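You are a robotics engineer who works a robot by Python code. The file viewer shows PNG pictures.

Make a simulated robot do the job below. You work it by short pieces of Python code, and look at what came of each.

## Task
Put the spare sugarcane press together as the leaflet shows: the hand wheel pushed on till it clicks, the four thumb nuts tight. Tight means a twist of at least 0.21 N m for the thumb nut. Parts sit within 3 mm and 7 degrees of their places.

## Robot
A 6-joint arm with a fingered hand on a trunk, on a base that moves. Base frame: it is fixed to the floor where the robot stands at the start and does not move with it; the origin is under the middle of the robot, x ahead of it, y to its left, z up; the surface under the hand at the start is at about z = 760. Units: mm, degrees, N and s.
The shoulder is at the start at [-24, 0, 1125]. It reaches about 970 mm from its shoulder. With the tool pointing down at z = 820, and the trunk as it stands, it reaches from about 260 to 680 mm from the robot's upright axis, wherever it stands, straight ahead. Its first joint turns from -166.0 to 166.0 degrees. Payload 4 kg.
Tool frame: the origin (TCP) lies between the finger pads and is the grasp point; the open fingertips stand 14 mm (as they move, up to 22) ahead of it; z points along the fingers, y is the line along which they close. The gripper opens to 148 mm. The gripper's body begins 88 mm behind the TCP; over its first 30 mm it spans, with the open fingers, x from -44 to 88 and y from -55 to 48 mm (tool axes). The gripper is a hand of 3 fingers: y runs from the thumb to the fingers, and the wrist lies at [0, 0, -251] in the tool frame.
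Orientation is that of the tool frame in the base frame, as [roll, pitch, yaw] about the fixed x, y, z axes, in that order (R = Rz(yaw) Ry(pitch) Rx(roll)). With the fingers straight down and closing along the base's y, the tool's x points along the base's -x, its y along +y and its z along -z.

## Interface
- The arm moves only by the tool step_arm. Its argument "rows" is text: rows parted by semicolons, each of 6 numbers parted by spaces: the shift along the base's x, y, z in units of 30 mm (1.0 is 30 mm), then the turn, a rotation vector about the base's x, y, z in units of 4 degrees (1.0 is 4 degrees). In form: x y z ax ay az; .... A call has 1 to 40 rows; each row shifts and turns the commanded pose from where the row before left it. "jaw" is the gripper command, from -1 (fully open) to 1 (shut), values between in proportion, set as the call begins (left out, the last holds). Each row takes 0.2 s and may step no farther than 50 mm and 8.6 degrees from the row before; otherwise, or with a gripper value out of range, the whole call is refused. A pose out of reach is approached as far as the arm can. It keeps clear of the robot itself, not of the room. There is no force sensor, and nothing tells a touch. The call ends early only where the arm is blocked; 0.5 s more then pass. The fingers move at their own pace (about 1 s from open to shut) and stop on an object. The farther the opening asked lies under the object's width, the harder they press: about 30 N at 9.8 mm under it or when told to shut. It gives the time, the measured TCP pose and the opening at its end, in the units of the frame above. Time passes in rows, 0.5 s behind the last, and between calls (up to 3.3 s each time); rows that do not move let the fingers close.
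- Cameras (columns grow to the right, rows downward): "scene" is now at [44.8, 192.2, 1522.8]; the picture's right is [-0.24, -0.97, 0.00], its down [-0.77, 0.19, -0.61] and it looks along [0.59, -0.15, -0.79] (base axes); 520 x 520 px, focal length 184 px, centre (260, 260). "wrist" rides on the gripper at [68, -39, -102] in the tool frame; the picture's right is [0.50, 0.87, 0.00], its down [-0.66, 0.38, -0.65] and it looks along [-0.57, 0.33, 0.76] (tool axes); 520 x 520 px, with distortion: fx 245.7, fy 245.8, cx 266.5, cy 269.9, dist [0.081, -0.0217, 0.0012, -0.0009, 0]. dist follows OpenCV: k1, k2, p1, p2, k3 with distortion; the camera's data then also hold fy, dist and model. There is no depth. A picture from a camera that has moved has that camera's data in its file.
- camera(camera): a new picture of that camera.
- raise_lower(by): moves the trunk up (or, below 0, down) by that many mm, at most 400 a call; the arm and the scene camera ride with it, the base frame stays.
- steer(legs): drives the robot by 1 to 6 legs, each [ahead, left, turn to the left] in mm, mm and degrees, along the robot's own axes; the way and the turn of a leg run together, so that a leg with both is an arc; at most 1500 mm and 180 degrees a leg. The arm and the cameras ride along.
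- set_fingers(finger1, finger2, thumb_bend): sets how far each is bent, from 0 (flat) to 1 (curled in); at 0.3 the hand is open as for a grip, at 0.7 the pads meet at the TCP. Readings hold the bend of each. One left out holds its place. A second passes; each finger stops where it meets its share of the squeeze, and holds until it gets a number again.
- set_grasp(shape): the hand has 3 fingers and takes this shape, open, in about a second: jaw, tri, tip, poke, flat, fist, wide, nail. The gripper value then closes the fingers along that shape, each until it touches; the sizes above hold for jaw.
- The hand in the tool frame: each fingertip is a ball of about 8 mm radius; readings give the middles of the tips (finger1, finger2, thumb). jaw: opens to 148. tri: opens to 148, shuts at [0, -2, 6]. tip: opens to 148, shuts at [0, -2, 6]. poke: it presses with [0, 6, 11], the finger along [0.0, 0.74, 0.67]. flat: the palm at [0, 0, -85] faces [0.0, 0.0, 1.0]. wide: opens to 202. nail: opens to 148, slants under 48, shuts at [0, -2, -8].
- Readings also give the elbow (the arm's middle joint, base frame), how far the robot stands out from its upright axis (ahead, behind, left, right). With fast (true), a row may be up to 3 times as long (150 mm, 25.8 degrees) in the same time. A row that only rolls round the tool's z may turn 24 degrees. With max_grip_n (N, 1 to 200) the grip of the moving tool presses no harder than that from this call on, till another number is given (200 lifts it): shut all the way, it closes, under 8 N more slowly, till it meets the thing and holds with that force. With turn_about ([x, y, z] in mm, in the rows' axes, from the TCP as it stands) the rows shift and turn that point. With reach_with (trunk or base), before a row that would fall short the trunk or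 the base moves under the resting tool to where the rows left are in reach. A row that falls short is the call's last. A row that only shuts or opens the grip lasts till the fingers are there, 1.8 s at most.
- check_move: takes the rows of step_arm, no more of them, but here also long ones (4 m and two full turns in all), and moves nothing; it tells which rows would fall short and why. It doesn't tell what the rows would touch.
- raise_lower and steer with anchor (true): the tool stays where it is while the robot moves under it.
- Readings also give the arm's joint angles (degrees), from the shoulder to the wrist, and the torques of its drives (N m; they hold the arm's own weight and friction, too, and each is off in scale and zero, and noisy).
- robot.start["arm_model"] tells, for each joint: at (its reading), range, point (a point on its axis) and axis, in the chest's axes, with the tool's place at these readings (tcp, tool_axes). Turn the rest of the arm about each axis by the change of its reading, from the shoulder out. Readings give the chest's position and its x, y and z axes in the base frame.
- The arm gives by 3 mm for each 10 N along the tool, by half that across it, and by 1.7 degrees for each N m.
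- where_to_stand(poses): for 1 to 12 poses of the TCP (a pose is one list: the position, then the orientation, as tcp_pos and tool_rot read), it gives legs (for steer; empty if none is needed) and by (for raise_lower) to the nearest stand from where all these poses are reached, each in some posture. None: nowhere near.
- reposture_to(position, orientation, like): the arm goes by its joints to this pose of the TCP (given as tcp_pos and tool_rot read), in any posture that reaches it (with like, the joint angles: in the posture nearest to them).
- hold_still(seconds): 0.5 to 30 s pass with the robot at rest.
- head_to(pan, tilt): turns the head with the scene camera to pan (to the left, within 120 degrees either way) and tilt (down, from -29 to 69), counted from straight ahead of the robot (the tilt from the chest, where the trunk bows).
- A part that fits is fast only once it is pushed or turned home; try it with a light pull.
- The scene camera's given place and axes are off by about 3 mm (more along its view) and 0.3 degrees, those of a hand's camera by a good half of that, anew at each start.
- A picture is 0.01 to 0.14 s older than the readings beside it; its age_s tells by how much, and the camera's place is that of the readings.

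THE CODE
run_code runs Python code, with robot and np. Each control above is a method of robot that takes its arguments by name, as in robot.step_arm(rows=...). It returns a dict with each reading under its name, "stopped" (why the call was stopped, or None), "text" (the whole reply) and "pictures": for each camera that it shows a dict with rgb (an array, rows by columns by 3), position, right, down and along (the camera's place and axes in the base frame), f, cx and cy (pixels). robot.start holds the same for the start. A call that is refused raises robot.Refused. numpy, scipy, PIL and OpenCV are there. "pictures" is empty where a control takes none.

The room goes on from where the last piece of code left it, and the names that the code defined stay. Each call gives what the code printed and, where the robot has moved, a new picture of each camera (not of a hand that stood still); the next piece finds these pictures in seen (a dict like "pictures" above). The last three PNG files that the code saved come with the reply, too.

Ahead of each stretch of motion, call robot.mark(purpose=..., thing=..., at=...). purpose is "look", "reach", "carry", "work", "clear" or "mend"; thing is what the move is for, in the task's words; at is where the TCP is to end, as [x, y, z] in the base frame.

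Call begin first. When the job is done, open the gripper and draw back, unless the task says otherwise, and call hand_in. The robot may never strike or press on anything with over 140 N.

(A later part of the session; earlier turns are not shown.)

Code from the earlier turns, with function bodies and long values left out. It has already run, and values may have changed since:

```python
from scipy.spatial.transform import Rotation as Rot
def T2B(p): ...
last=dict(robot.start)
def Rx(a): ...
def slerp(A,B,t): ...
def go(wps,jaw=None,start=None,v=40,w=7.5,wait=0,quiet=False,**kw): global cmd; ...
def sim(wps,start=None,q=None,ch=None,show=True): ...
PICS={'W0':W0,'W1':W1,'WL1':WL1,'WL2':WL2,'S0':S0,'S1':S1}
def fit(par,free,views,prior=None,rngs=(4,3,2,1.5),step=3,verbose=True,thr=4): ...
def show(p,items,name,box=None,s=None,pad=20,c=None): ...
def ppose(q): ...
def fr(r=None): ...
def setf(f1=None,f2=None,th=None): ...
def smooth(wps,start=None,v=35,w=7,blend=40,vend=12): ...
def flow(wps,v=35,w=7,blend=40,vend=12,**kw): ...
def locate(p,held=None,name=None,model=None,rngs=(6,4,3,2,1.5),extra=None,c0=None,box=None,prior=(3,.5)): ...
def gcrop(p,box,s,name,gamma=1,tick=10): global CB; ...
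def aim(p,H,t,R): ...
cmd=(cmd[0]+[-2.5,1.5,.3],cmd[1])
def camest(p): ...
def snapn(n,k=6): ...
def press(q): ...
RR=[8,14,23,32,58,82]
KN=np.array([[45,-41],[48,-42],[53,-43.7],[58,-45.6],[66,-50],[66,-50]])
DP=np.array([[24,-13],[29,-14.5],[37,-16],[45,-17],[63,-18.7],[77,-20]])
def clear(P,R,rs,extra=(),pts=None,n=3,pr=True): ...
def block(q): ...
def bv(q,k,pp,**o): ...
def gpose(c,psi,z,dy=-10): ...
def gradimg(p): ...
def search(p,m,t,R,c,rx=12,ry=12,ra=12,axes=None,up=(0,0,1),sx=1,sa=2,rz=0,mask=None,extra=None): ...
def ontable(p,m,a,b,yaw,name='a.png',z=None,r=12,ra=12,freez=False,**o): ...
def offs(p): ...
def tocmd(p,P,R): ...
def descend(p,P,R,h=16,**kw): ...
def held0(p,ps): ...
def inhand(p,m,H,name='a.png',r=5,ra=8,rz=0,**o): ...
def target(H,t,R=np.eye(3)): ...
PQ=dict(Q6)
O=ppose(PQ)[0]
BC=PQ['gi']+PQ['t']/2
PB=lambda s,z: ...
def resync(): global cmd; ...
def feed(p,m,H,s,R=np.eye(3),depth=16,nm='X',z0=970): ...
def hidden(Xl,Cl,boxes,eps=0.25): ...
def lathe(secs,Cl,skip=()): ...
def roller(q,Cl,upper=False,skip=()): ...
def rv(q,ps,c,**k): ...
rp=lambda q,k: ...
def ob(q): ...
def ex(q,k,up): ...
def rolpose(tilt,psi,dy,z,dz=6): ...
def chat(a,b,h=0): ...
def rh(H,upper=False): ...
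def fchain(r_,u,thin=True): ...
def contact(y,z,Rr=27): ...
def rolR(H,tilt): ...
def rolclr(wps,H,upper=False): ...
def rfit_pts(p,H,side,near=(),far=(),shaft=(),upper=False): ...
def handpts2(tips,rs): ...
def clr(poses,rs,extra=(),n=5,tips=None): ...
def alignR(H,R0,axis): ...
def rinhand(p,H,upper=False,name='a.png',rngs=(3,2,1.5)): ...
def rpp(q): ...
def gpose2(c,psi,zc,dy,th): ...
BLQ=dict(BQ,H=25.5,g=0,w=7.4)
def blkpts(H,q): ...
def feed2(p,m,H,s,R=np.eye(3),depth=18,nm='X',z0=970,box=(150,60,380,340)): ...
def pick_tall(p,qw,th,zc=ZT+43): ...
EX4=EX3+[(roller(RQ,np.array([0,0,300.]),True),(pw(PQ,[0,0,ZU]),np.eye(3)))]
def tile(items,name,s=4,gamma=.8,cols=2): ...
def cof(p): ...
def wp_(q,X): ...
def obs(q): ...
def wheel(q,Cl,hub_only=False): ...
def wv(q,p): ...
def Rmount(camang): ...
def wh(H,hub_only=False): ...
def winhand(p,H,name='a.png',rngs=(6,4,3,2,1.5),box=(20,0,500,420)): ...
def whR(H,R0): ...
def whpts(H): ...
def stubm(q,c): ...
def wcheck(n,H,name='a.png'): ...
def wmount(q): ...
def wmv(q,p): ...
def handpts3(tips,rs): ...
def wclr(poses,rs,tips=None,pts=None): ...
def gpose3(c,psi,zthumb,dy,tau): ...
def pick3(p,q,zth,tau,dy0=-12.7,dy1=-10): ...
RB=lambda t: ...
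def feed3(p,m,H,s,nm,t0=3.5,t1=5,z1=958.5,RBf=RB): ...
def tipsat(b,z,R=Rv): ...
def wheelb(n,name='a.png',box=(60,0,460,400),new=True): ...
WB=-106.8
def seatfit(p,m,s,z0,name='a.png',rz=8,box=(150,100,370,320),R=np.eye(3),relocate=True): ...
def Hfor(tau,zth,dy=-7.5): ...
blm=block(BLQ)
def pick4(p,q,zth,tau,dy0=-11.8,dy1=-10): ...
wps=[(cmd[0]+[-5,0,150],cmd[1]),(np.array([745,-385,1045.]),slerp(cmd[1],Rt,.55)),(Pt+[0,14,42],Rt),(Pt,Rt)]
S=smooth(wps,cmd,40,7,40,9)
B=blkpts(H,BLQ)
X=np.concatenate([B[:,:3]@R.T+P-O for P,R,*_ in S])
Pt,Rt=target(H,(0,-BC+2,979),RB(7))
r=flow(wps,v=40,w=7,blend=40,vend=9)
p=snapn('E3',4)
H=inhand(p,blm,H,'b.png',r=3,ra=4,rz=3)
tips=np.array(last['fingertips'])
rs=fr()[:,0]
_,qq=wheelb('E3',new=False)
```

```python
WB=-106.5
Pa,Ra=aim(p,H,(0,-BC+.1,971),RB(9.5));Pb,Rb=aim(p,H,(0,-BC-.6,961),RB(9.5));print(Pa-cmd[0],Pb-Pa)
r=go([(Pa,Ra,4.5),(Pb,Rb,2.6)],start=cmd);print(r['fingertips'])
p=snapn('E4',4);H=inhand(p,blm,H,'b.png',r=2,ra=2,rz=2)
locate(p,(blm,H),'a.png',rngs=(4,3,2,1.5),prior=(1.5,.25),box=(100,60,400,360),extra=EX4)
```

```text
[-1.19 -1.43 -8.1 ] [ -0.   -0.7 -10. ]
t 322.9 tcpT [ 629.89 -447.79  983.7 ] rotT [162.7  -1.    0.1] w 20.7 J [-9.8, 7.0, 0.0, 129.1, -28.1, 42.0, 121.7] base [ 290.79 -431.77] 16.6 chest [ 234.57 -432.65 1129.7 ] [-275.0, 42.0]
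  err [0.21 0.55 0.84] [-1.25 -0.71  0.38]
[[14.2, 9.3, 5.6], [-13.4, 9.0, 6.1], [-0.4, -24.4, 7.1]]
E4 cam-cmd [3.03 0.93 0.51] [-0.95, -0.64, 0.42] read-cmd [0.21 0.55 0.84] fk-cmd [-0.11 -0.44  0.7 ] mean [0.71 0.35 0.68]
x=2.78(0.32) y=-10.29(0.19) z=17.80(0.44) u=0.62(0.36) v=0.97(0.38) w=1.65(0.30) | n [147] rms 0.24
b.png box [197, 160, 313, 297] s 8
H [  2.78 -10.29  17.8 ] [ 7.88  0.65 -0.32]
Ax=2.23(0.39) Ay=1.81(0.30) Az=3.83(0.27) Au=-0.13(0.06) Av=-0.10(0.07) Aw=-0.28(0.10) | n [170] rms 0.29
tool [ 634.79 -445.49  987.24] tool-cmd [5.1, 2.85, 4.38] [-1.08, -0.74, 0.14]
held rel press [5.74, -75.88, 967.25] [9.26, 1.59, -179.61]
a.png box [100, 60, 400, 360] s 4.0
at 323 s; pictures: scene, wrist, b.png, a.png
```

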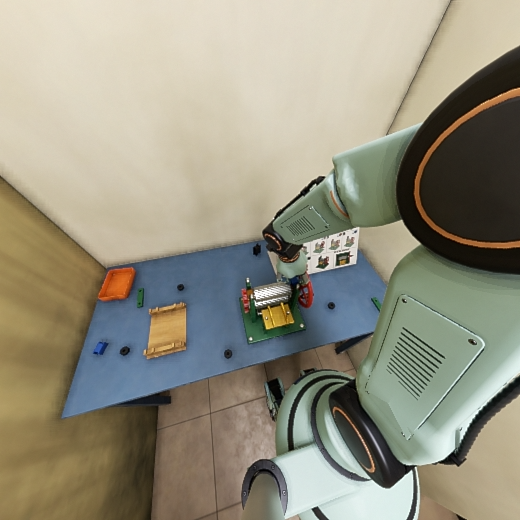

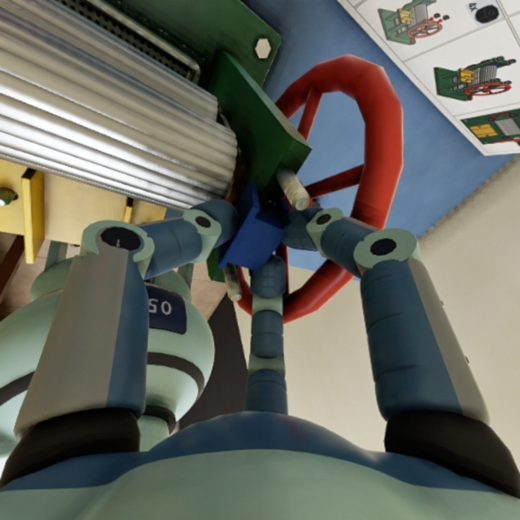

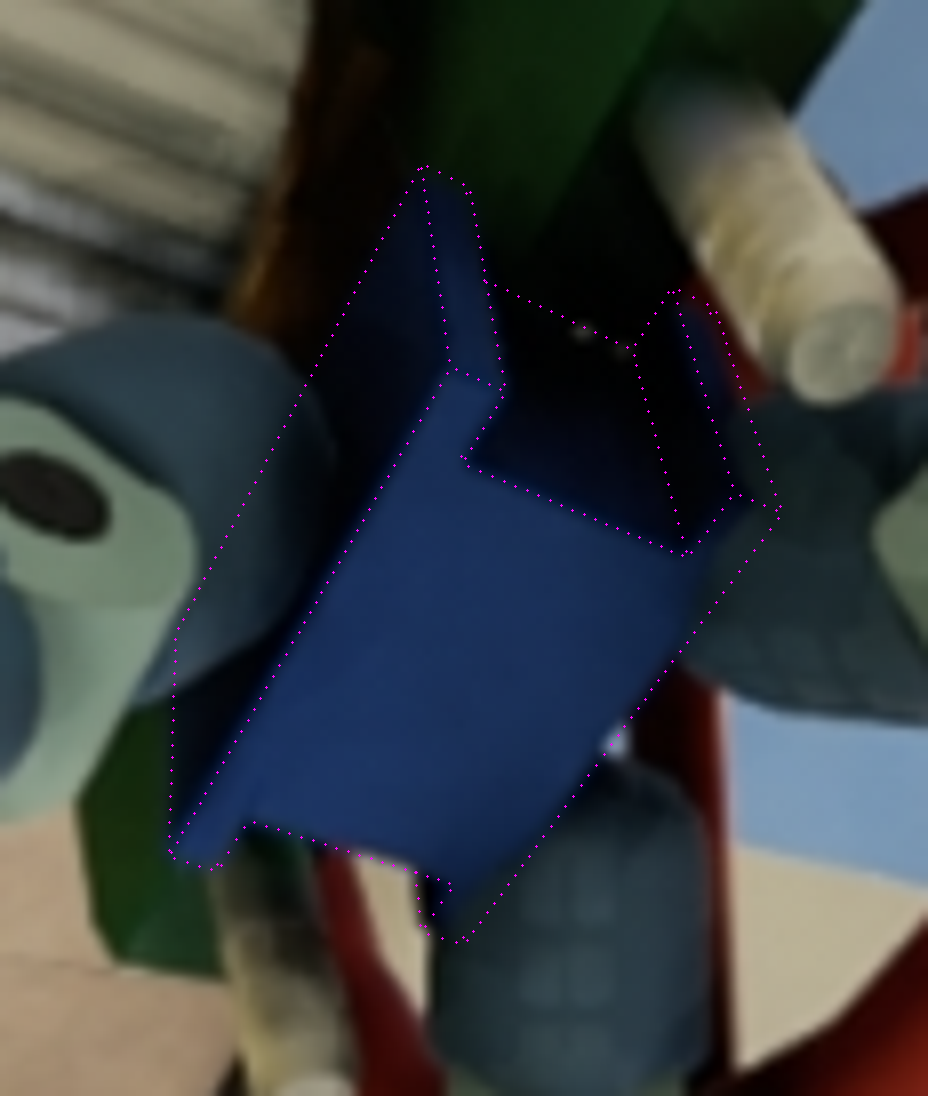

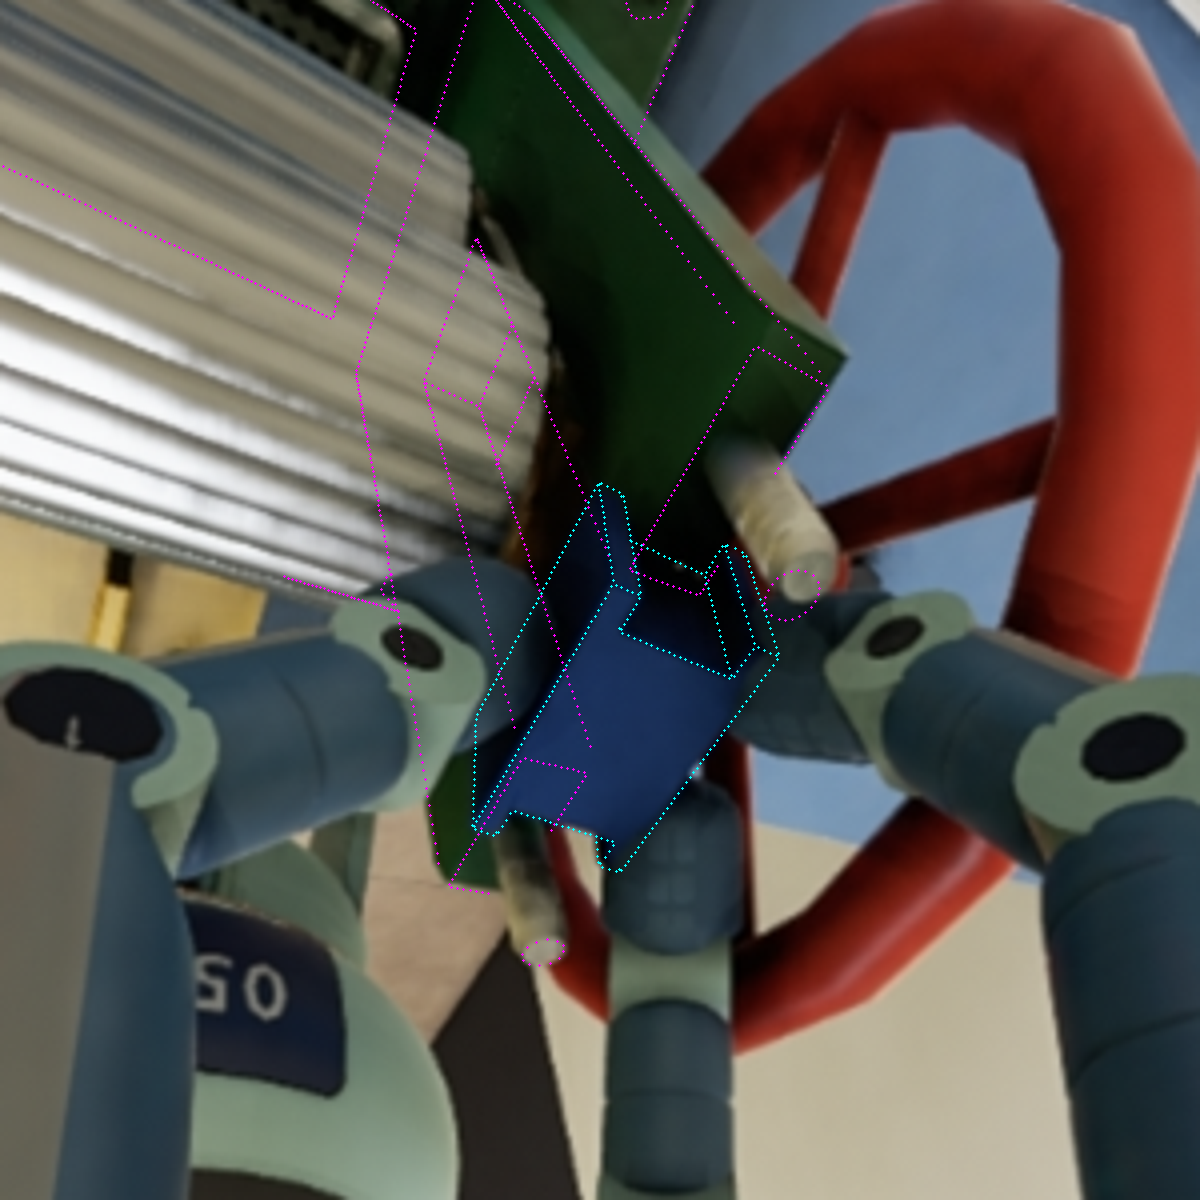

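```python
H=inhand(PICS['E3'],blm,(np.array([1.3,-9.91,19.07]),H[1]),None,r=1,ra=2,rz=1)
locate(p,(blm,H),'a.png',rngs=(5,4,3,2,1.5),prior=(1.5,.25),box=(100,60,400,360),extra=EX4,c0=camest(p))
```

```text
x=1.30(0.18) y=-9.91(0.14) z=19.07(0.34) u=-0.61(0.25) v=-0.97(0.31) w=0.35(0.31) | n [163] rms 0.22
H [ 1.3  -9.91 19.07] [ 7.26 -0.3   0.1 ]
Ax=0.73(0.20) Ay=0.19(0.25) Az=-0.40(0.19) Au=-0.21(0.06) Av=0.20(0.04) Aw=-0.15(0.11) | n [238] rms 0.33
tool [ 630.64 -447.96  983.6 ] tool-cmd [0.96, 0.39, 0.75] [-0.88, -0.25, 0.14]
held rel press [-0.04, -79.01, 962.49] [9.66, 0.27, 179.77]
a.png box [100, 60, 400, 360] s 4.0
at 323 s; pictures: a.png
```

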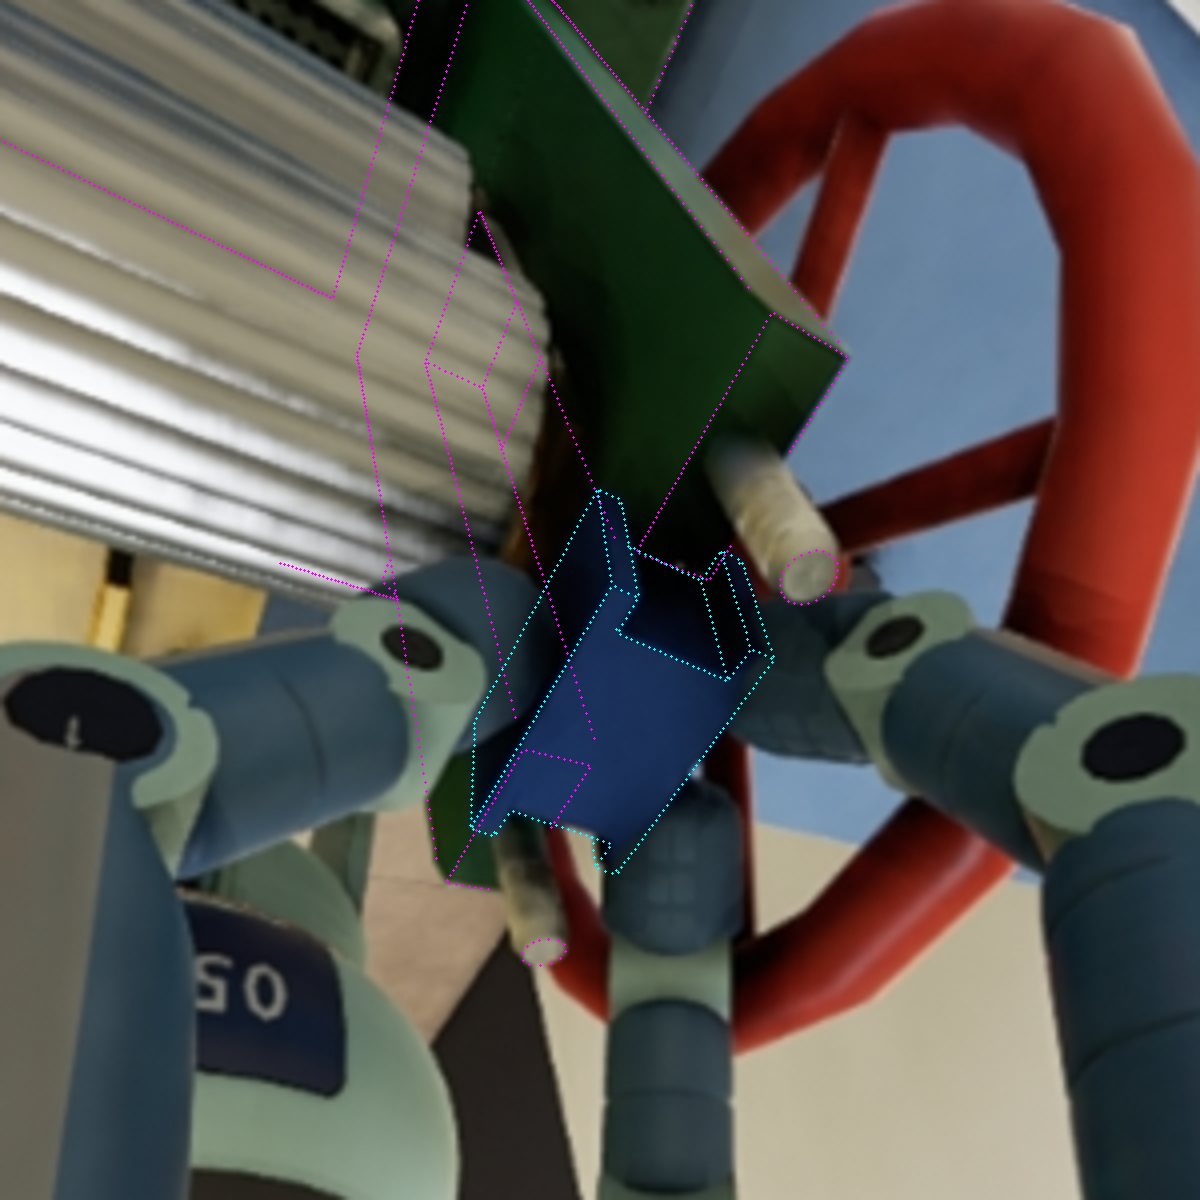

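```python
robot.mark(purpose='clear',thing='blue block',at=T2B(cmd[0]).tolist())
r=setf(.632,.632,.57);print(r['fingertips'])
p=snapn('E5',4);seatfit(p,blm,-1,946,rz=12)
```

```text
bend [0.63, 0.63, 0.54] r,z [[21.6, 6.1], [21.5, 6.5], [36.6, 5.8]] w 37.2
[[17.9, 12.1, 6.1], [-18.2, 11.5, 6.5], [-0.3, -36.6, 5.8]]
E5 cam-cmd [0.74 2.17 1.11] [-0.91, -0.51, 0.39] read-cmd [-0.28  1.01 -0.16] fk-cmd [-1.11  0.9   0.06] mean [-0.55  1.36  0.34]
Ax=0.42(0.18) Ay=0.02(0.25) Az=-1.21(0.21) Au=-0.33(0.06) Av=0.18(0.04) Aw=-0.06(0.10) | n [259] rms 0.35
tool [ 629.21 -447.4   982.56] tool-cmd [-0.48, 0.95, -0.29] [-0.97, -0.18, 0.21]
a=632.08(0.26) b=-444.98(0.24) z=954.72(0.39) | n [161] rms 0.31
rel [ -0.22 -79.95 954.72]
a.png box [150, 100, 370, 320] s 5
at 324 s; pictures: scene, wrist, a.png
```

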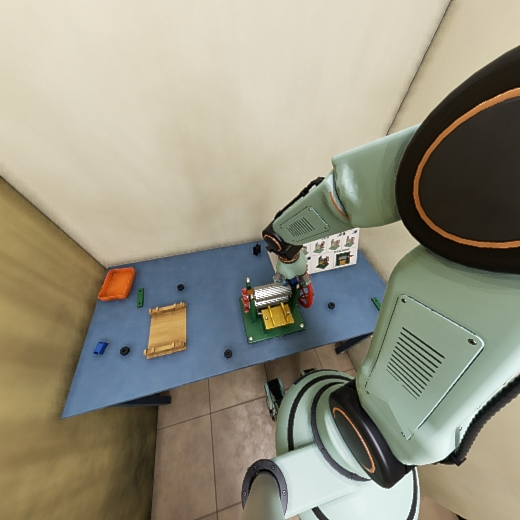

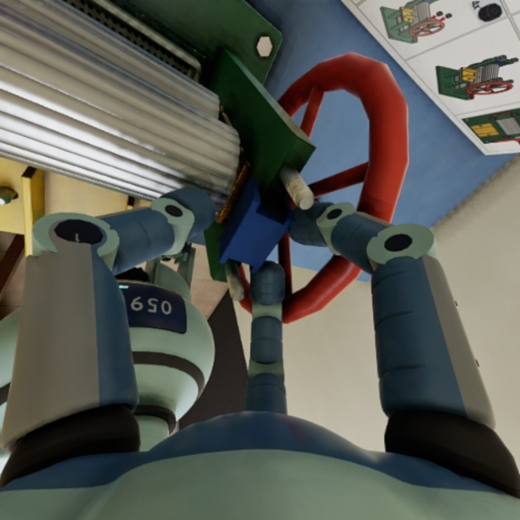

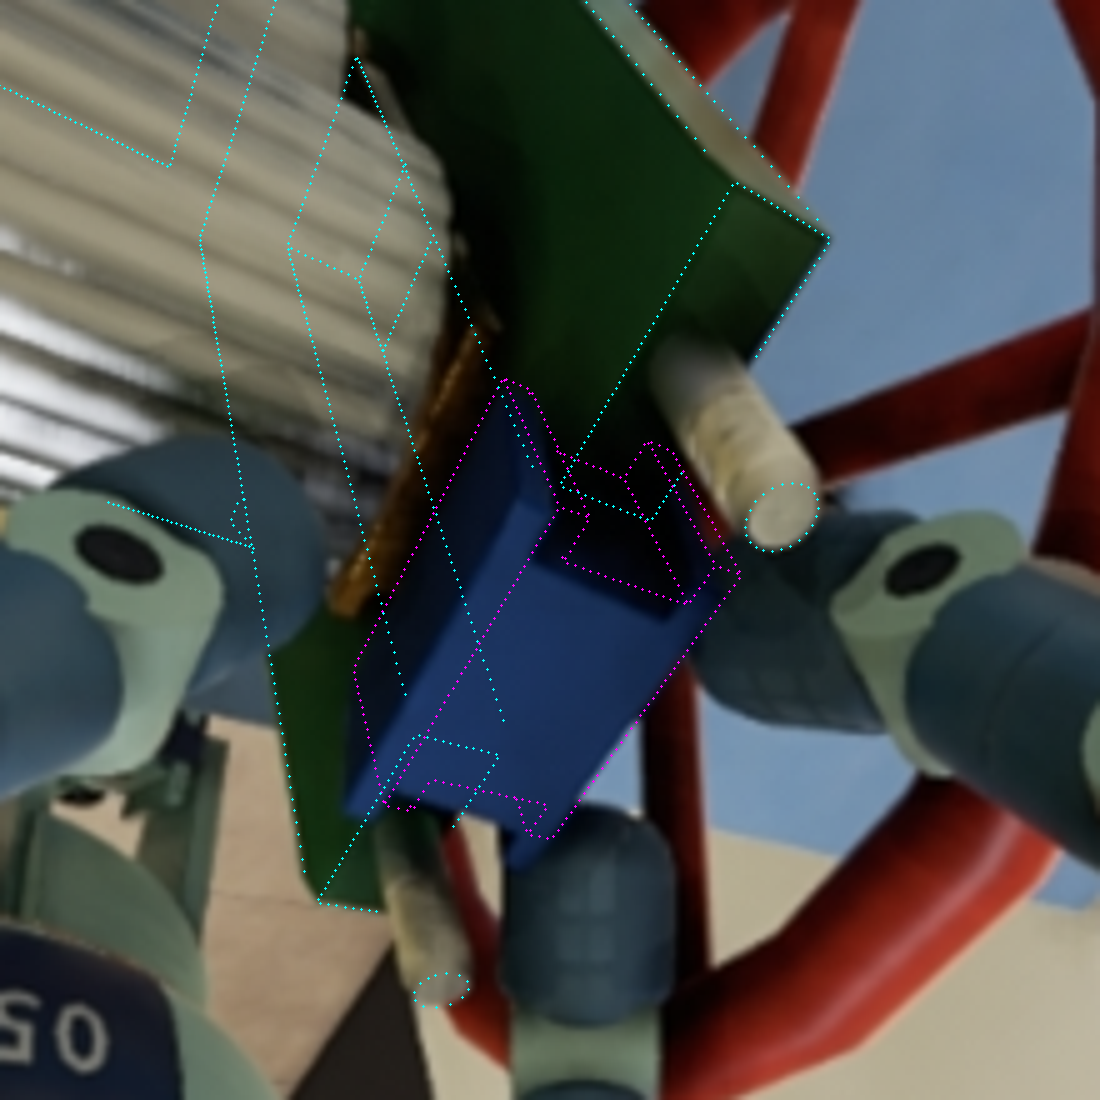

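```python
def fit6(p,m,t,R,name='a.png',box=None,rngs=(4,3,2,1.5),extra=None,prior=None,c=None,s=None):
    c=c or cof(p);ex=[(press(PQ),ppose(PQ))] if extra is None else extra
    q=dict(x=t[0],y=t[1],z=t[2],u=0,v=0,w=0)
    def ps(q): return np.array([q['x'],q['y'],q['z']]),Rot.from_rotvec([q['u'],q['v'],q['w']],degrees=True).as_matrix()@R
    q=fit(q,list(q),[(p,lambda q:(m,ps(q),c),dict(extra=ex))],step=1,rngs=rngs,prior=prior or dict(x=2,y=2,z=3,u=5,v=3,w=3))
    t,R2=ps(q);print('rel',t-O,Rot.from_matrix(R2).as_euler('xyz',degrees=True))
    if name: show(p,[(m,(t,R2),c),(press(PQ),ppose(PQ),c)],name,box=box,s=s)
    return t,R2
t,R=fit6(p,blm,O+[0,-79.8,958],Rx(-10),box=(170,140,340,320),s=7)
Pl,Rl=p['loc'];print([(Pl+Rl@np.array(t_)-O).round(1).tolist() for t_ in last['fingertips']])
print([ (R.T@(Pl+Rl@np.array(t_)-t)).round(1).tolist() for t_ in last['fingertips']])
```

```text
x=632.90(0.29) y=-443.60(0.17) z=960.51(0.29) u=-0.87(0.20) v=0.16(0.34) w=-0.30(0.22) | n [321] rms 0.16
rel [  0.6  -78.57 960.51] [-10.87   0.16  -0.3 ]
a.png box [170, 140, 340, 320] s 7
[[14.8, -95.8, 980.4], [-21.3, -95.2, 979.6], [-3.2, -49.1, 966.3]]
[[14.2, -20.6, 16.4], [-21.9, -20.1, 15.5], [-4.0, 27.9, 11.2]]
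at 324 s; pictures: a.png
```

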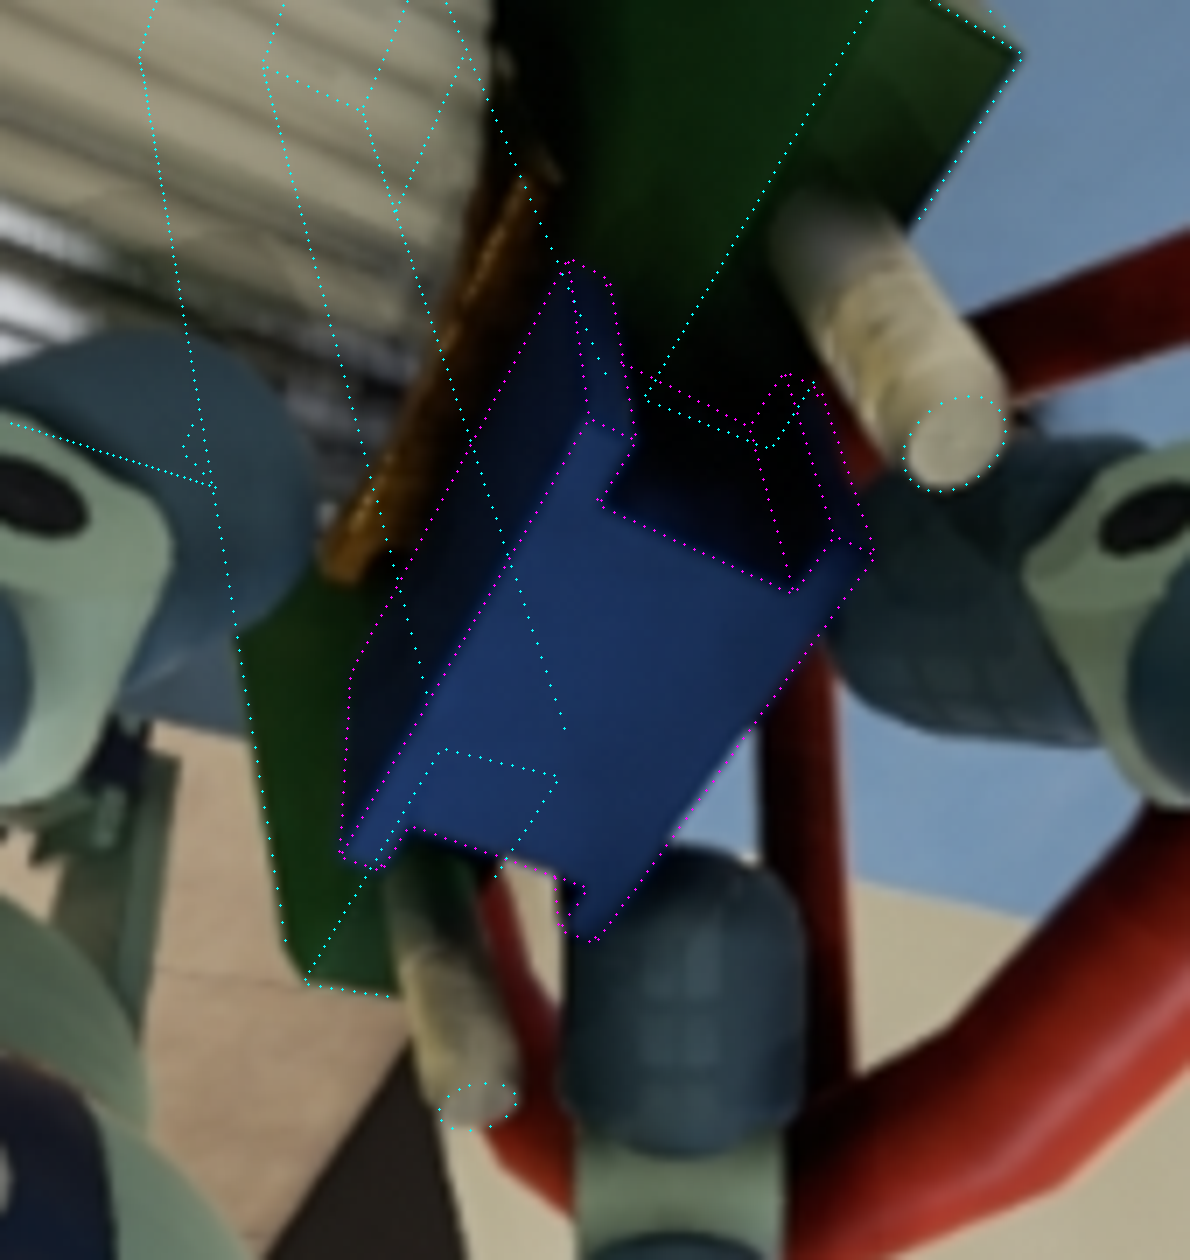

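```python
tips=np.array(last['fingertips']);rs=fr()[:,0]
for d in ([0,0,0],[1.5,0,5],[1.5,0,10],[1.5,1.5,10],[1.5,2,15],[1.5,4,25],[1.5,10,45]):
    print(d,wclr([(Pl+d,Rl)],rs,tips),clr([(Pl+d,Rl)],rs,n=2,tips=tips))
hp=handpts3(tips,rs);X=(hp[:,:3]@Rl.T+Pl-t)@R
e=np.maximum(np.array([-19.6,-10.7,0])-X,X-[19.6,10.7,23]);d=np.linalg.norm(np.maximum(e,0),axis=1)-hp[:,3]
for k in range(3): print(k,d[k*23:k*23+7].round(1))
```

```text
[0, 0, 0] (1.3, 'tip', [25.0, -96.0, 1000.0]) [('stud/tip', 2.6), ('uproll/tip', 3.1)]
[1.5, 0, 5] (1.6, 'tip', [24.0, -96.0, 1001.0]) [('stud/tip', 3.2), ('uproll/tip', 8.1)]
[1.5, 0, 10] (1.8, 'tip', [22.0, -96.0, 1002.0]) [('stud/tip', 4.1), ('uproll/tip', 13.1)]
[1.5, 1.5, 10] (3.3, 'tip', [22.0, -94.0, 1002.0]) [('stud/tip', 2.7), ('stud/mid', 12.4)]
[1.5, 2, 15] (4.1, 'tip', [20.0, -94.0, 1003.0]) [('stud/tip', 3.6), ('stud/mid', 16.7)]
[1.5, 4, 25] (6.6, 'tip', [16.0, -92.0, 1005.0]) [('stud/tip', 7.3), ('stud/mid', 25.7)]
[1.5, 10, 45] (21.0, 'tip', [16.0, -86.0, 1025.0]) [('stud/tip', 23.9), ('stud/mid', 44.8)]
0 [ 1.6  2.1  2.7  4.1  6.6  9.7 13.1]
1 [ 1.3  2.6  4.   6.1  9.  12.3 15.9]
2 [ 8.9 11.  13.2 15.4 17.7 20.4 23.5]
at 324 s; pictures: none, as the robot has not moved
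```

```python
r=go([(cmd[0]+[1.5,1,12],cmd[1],6)],start=cmd);print(r['fingertips'])
p=snapn('E6',4);locate(p,None,None,rngs=(4,3,2,1.5),prior=(.8,.2),extra=EX4,c0=camest(p))
gcrop(p,(170,110,340,290),7,'a.png',gamma=.8)
```

```text
t 325.0 tcpT [ 631.37 -448.76  994.9 ] rotT [163.2  -0.9   0. ] w 33.7 J [-9.6, 5.8, 0.0, 128.3, -26.7, 43.6, 119.8] base [ 290.76 -431.87] 16.5 chest [ 234.1  -432.83 1129.6 ] [-275.0, 42.0]
  err [ 0.19 -1.41  0.04] [-0.75 -0.61  0.29]
[[14.6, 10.7, 6.2], [-15.7, 10.6, 6.6], [0.0, -36.5, 7.1]]
E6 cam-cmd [ 1.35 -0.09 -0.75] [-0.62, -0.63, 0.35] read-cmd [ 0.19 -1.41  0.04] fk-cmd [-0.65 -1.64 -0.62] mean [-0.04 -1.05 -0.44]
Ax=0.85(0.19) Ay=0.37(0.25) Az=-0.61(0.20) Au=-0.09(0.06) Av=0.14(0.04) Aw=-0.02(0.10) | n [265] rms 0.33
tool [ 631.76 -448.14  994.06] tool-cmd [0.58, -0.8, -0.8] [-0.52, -0.3, 0.23]
at 325 s; pictures: scene, wrist, a.png
```

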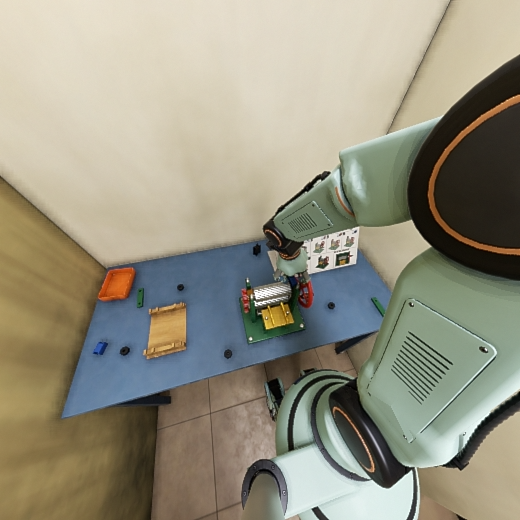

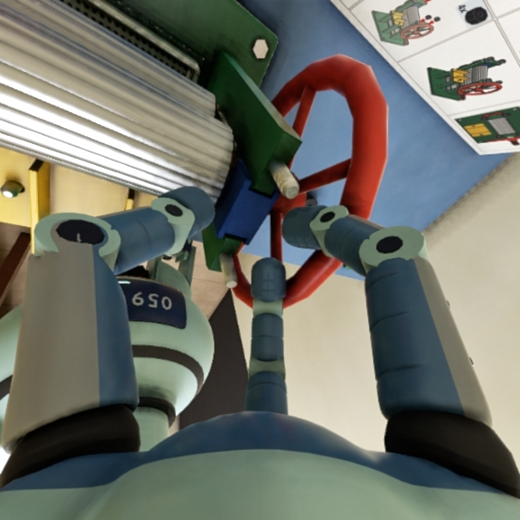

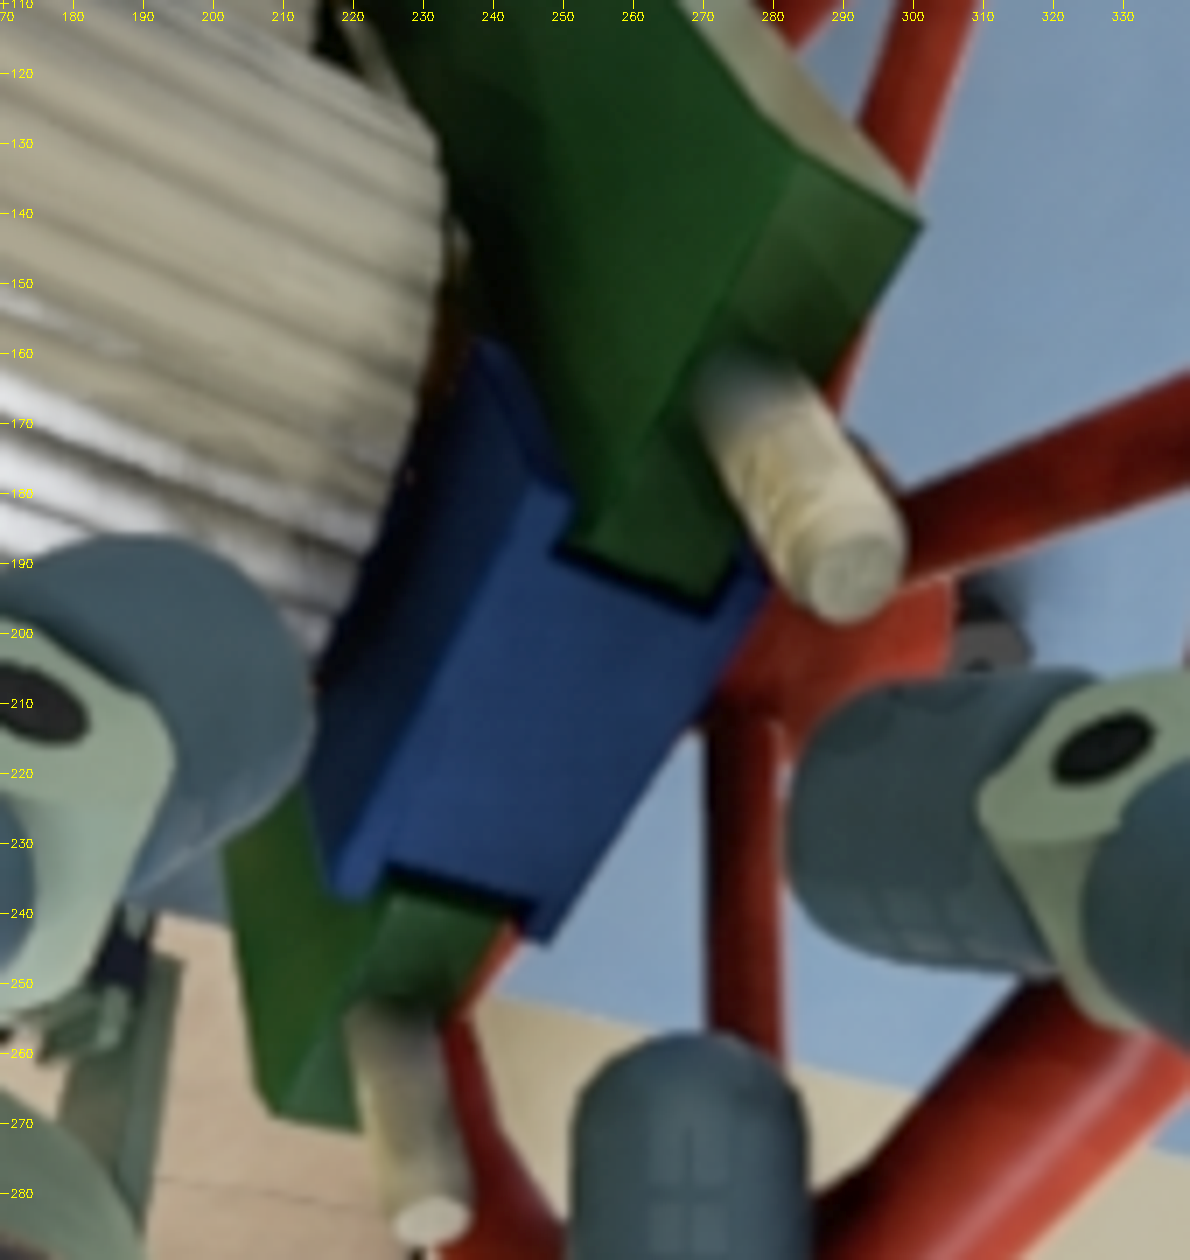

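```python
t,R=fit6(p,blm,O+[0,-79.1,946],np.eye(3),box=(170,110,340,290),s=7)
_,qq=wheelb('E6',name='b.png',new=False);print(last['bend'])
```

```text
x=634.24(0.32) y=-441.99(0.22) z=947.20(0.36) u=1.53(0.26) v=-0.84(0.41) w=0.31(0.25) | n [298] rms 0.21
rel [  1.94 -76.97 947.2 ] [ 1.53 -0.85  0.3 ]
a.png box [170, 110, 340, 290] s 7
Ax=0.77(0.17) Ay=0.31(0.22) Az=-0.60(0.19) Au=-0.07(0.05) Av=0.12(0.04) Aw=-0.00(0.09) | n [267] rms 0.34
tool [ 631.72 -448.19  994.03] tool-cmd [0.54, -0.84, -0.82] [-0.5, -0.31, 0.24]
b=-106.69(0.04) | n [767] rms 0.39
tips [[14.0, -95.2, 991.3], [-16.3, -95.2, 990.6], [-0.4, -50.2, 976.8]]
b.png box [60, 0, 460, 400] s 3
[0.65, 0.64, 0.56]
at 325 s; pictures: a.png, b.png
```

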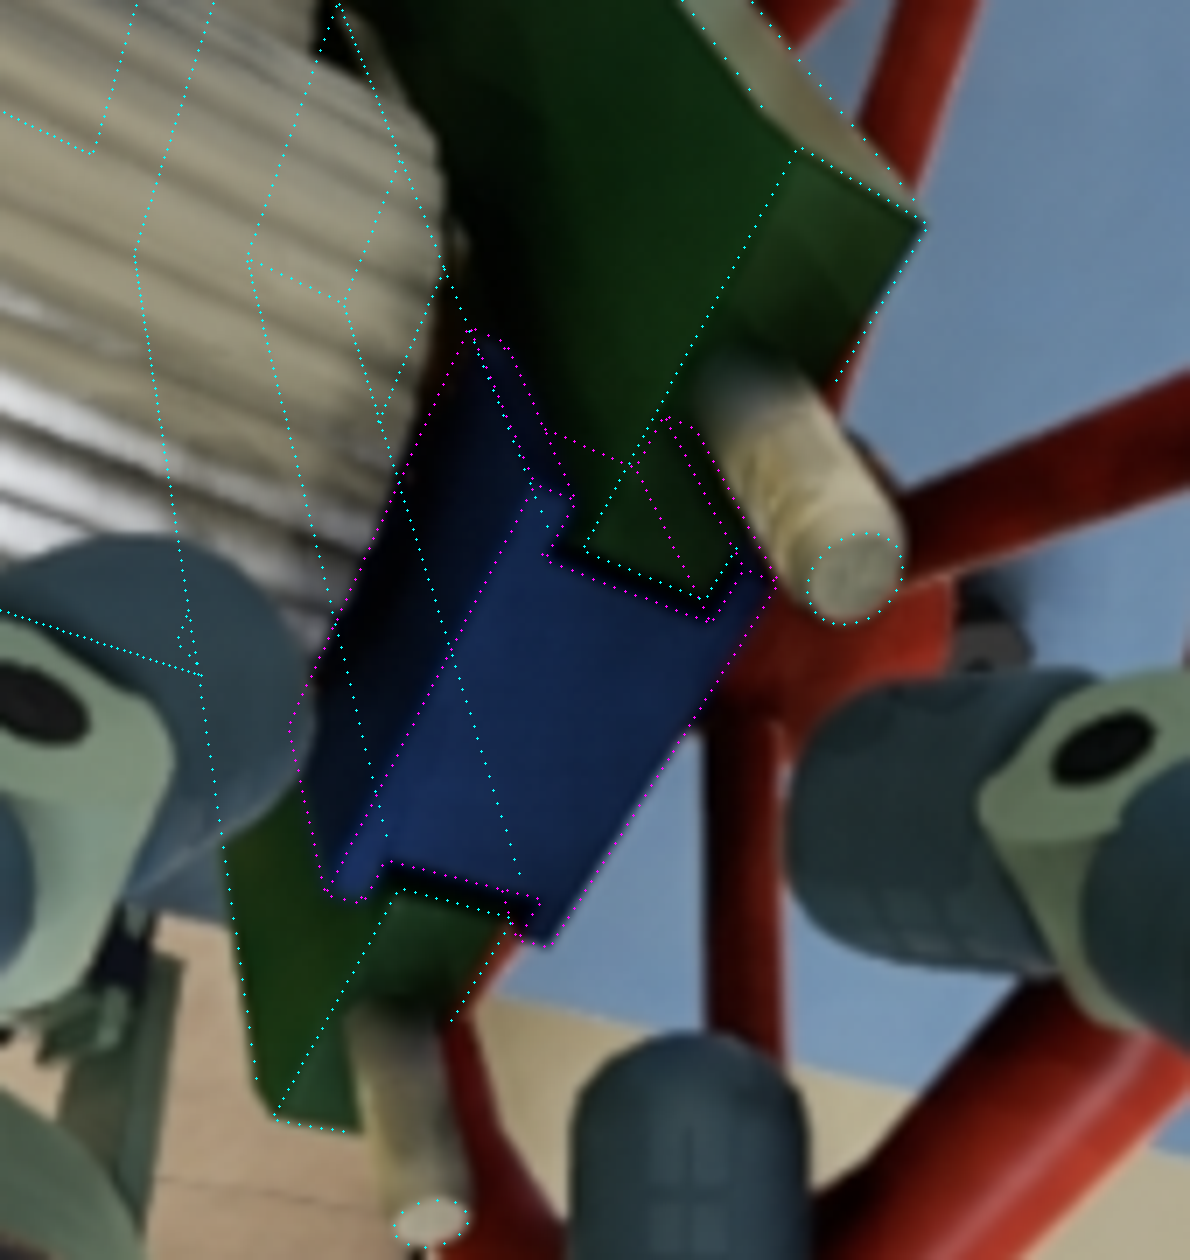

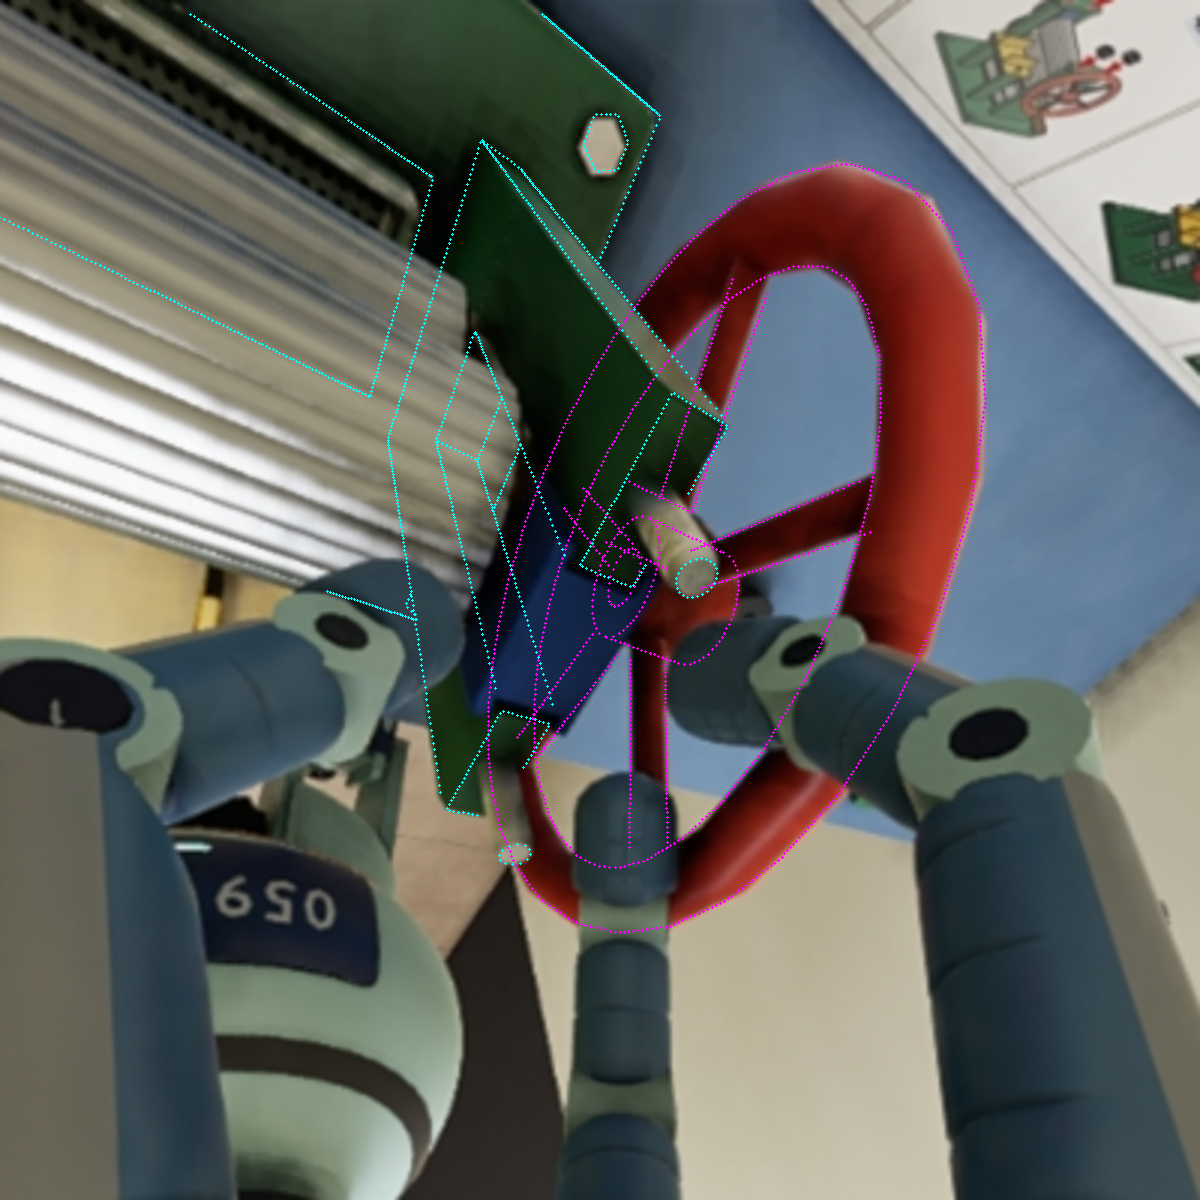

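```python
t,R=fit6(p,blm,O+[0,-79.1,945],np.eye(3),box=(170,110,340,290),s=7,prior=dict(x=.08,y=.08,z=5,u=1,v=1,w=1))
```

```text
x=632.30(0.08) y=-444.08(0.07) z=944.77(0.16) u=-0.56(0.22) v=0.65(0.23) w=-0.35(0.20) | n [266] rms 0.23
rel [  0.   -79.06 944.77] [-0.56  0.65 -0.36]
a.png box [170, 110, 340, 290] s 7
at 325 s; pictures: a.png
```

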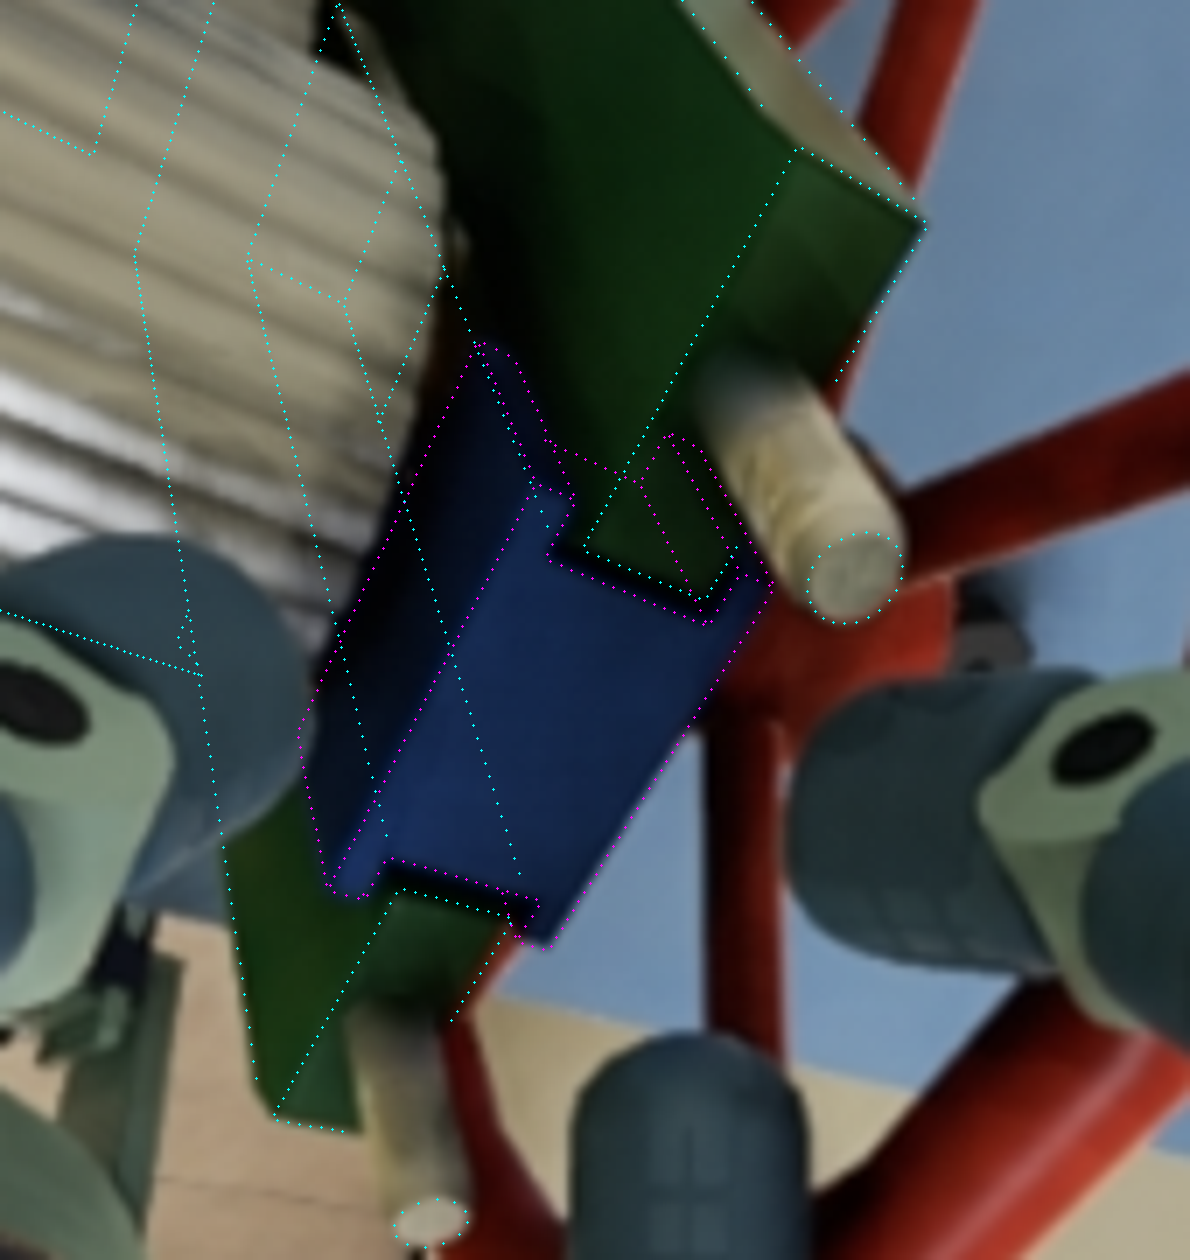

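```python
print(RR,KN,DP)
print(list(PICS.keys()))
tile([(PICS['D10'],(400,0,520,160)),(PICS['D10'],(0,50,120,210)),(PICS['D11'],(400,30,520,190)),(PICS['D14'],(80,150,150,220))],'a.png',s=4.5,gamma=.6)
for k in ['D1','D2','P1','P2','P7','P8']:
    pass
tile([(PICS[k],(0,0,520,520)) for k in ['D1','D2','P1','P2','P7','P8']],'b.png',s=1,gamma=.8,cols=3)
```

```text
[8, 14, 23, 32, 58, 82] [[ 45.  -41. ]
 [ 48.  -42. ]
 [ 53.  -43.7]
 [ 58.  -45.6]
 [ 66.  -50. ]
 [ 66.  -50. ]] [[ 24.  -13. ]
 [ 29.  -14.5]
 [ 37.  -16. ]
 [ 45.  -17. ]
 [ 63.  -18.7]
 [ 77.  -20. ]]
['W0', 'W1', 'WL1', 'WL2', 'S0', 'S1', 'R1', 'G1', 'G2', 'G3', 'G4', 'G5', 'G6', 'G7', 'G8', 'S3', 'T0', 'T1', 'T2', 'T3', 'T4', 'T5', 'T6', 'T7', 'T8', 'T9', 'T10', 'T11', 'V1', 'V2', 'V3', 'V4', 'V5', 'B1', 'B2', 'B3', 'B4', 'B5', 'B6', 'B7', 'B8', 'B9', 'B10', 'B11', 'B12', 'S4', '_', 'C1', 'C2', 'C3', 'C4', 'C5', 'both_in', 'R2', 'R3', 'R4', 'R5', 'R6', 'R7', 'R8', 'R9', 'R10', 'R11', 'R12', 'R13', 'R14', 'R15', 'R16', 'R17', 'R18', 'R19', 'R20', 'R21', 'S5', 'P1', 'P2', 'P3', 'P4', 'P5', 'P6', 'P7', 'P8', 'P9', 'P10', 'P11', 'P12', 'U1', 'U2', 'U3', 'U4', 'U5', 'U6', 'U7', 'U8', 'U9', 'H1', 'H2', 'H3', 'H4', 'H5', 'H6', 'H7', 'H8', 'H9', 'H10', 'H11', 'H12', 'H13', 'D1', 'D2', 'D3', 'D4', 'D5', 'D6', 'D7', 'D8', 'D9', 'D10', 'D11', 'D12', 'D13', 'D14', 'E1', 'E2', 'E3', 'E4', 'E5', 'E6']
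at 325 s; pictures: a.png, b.png
```

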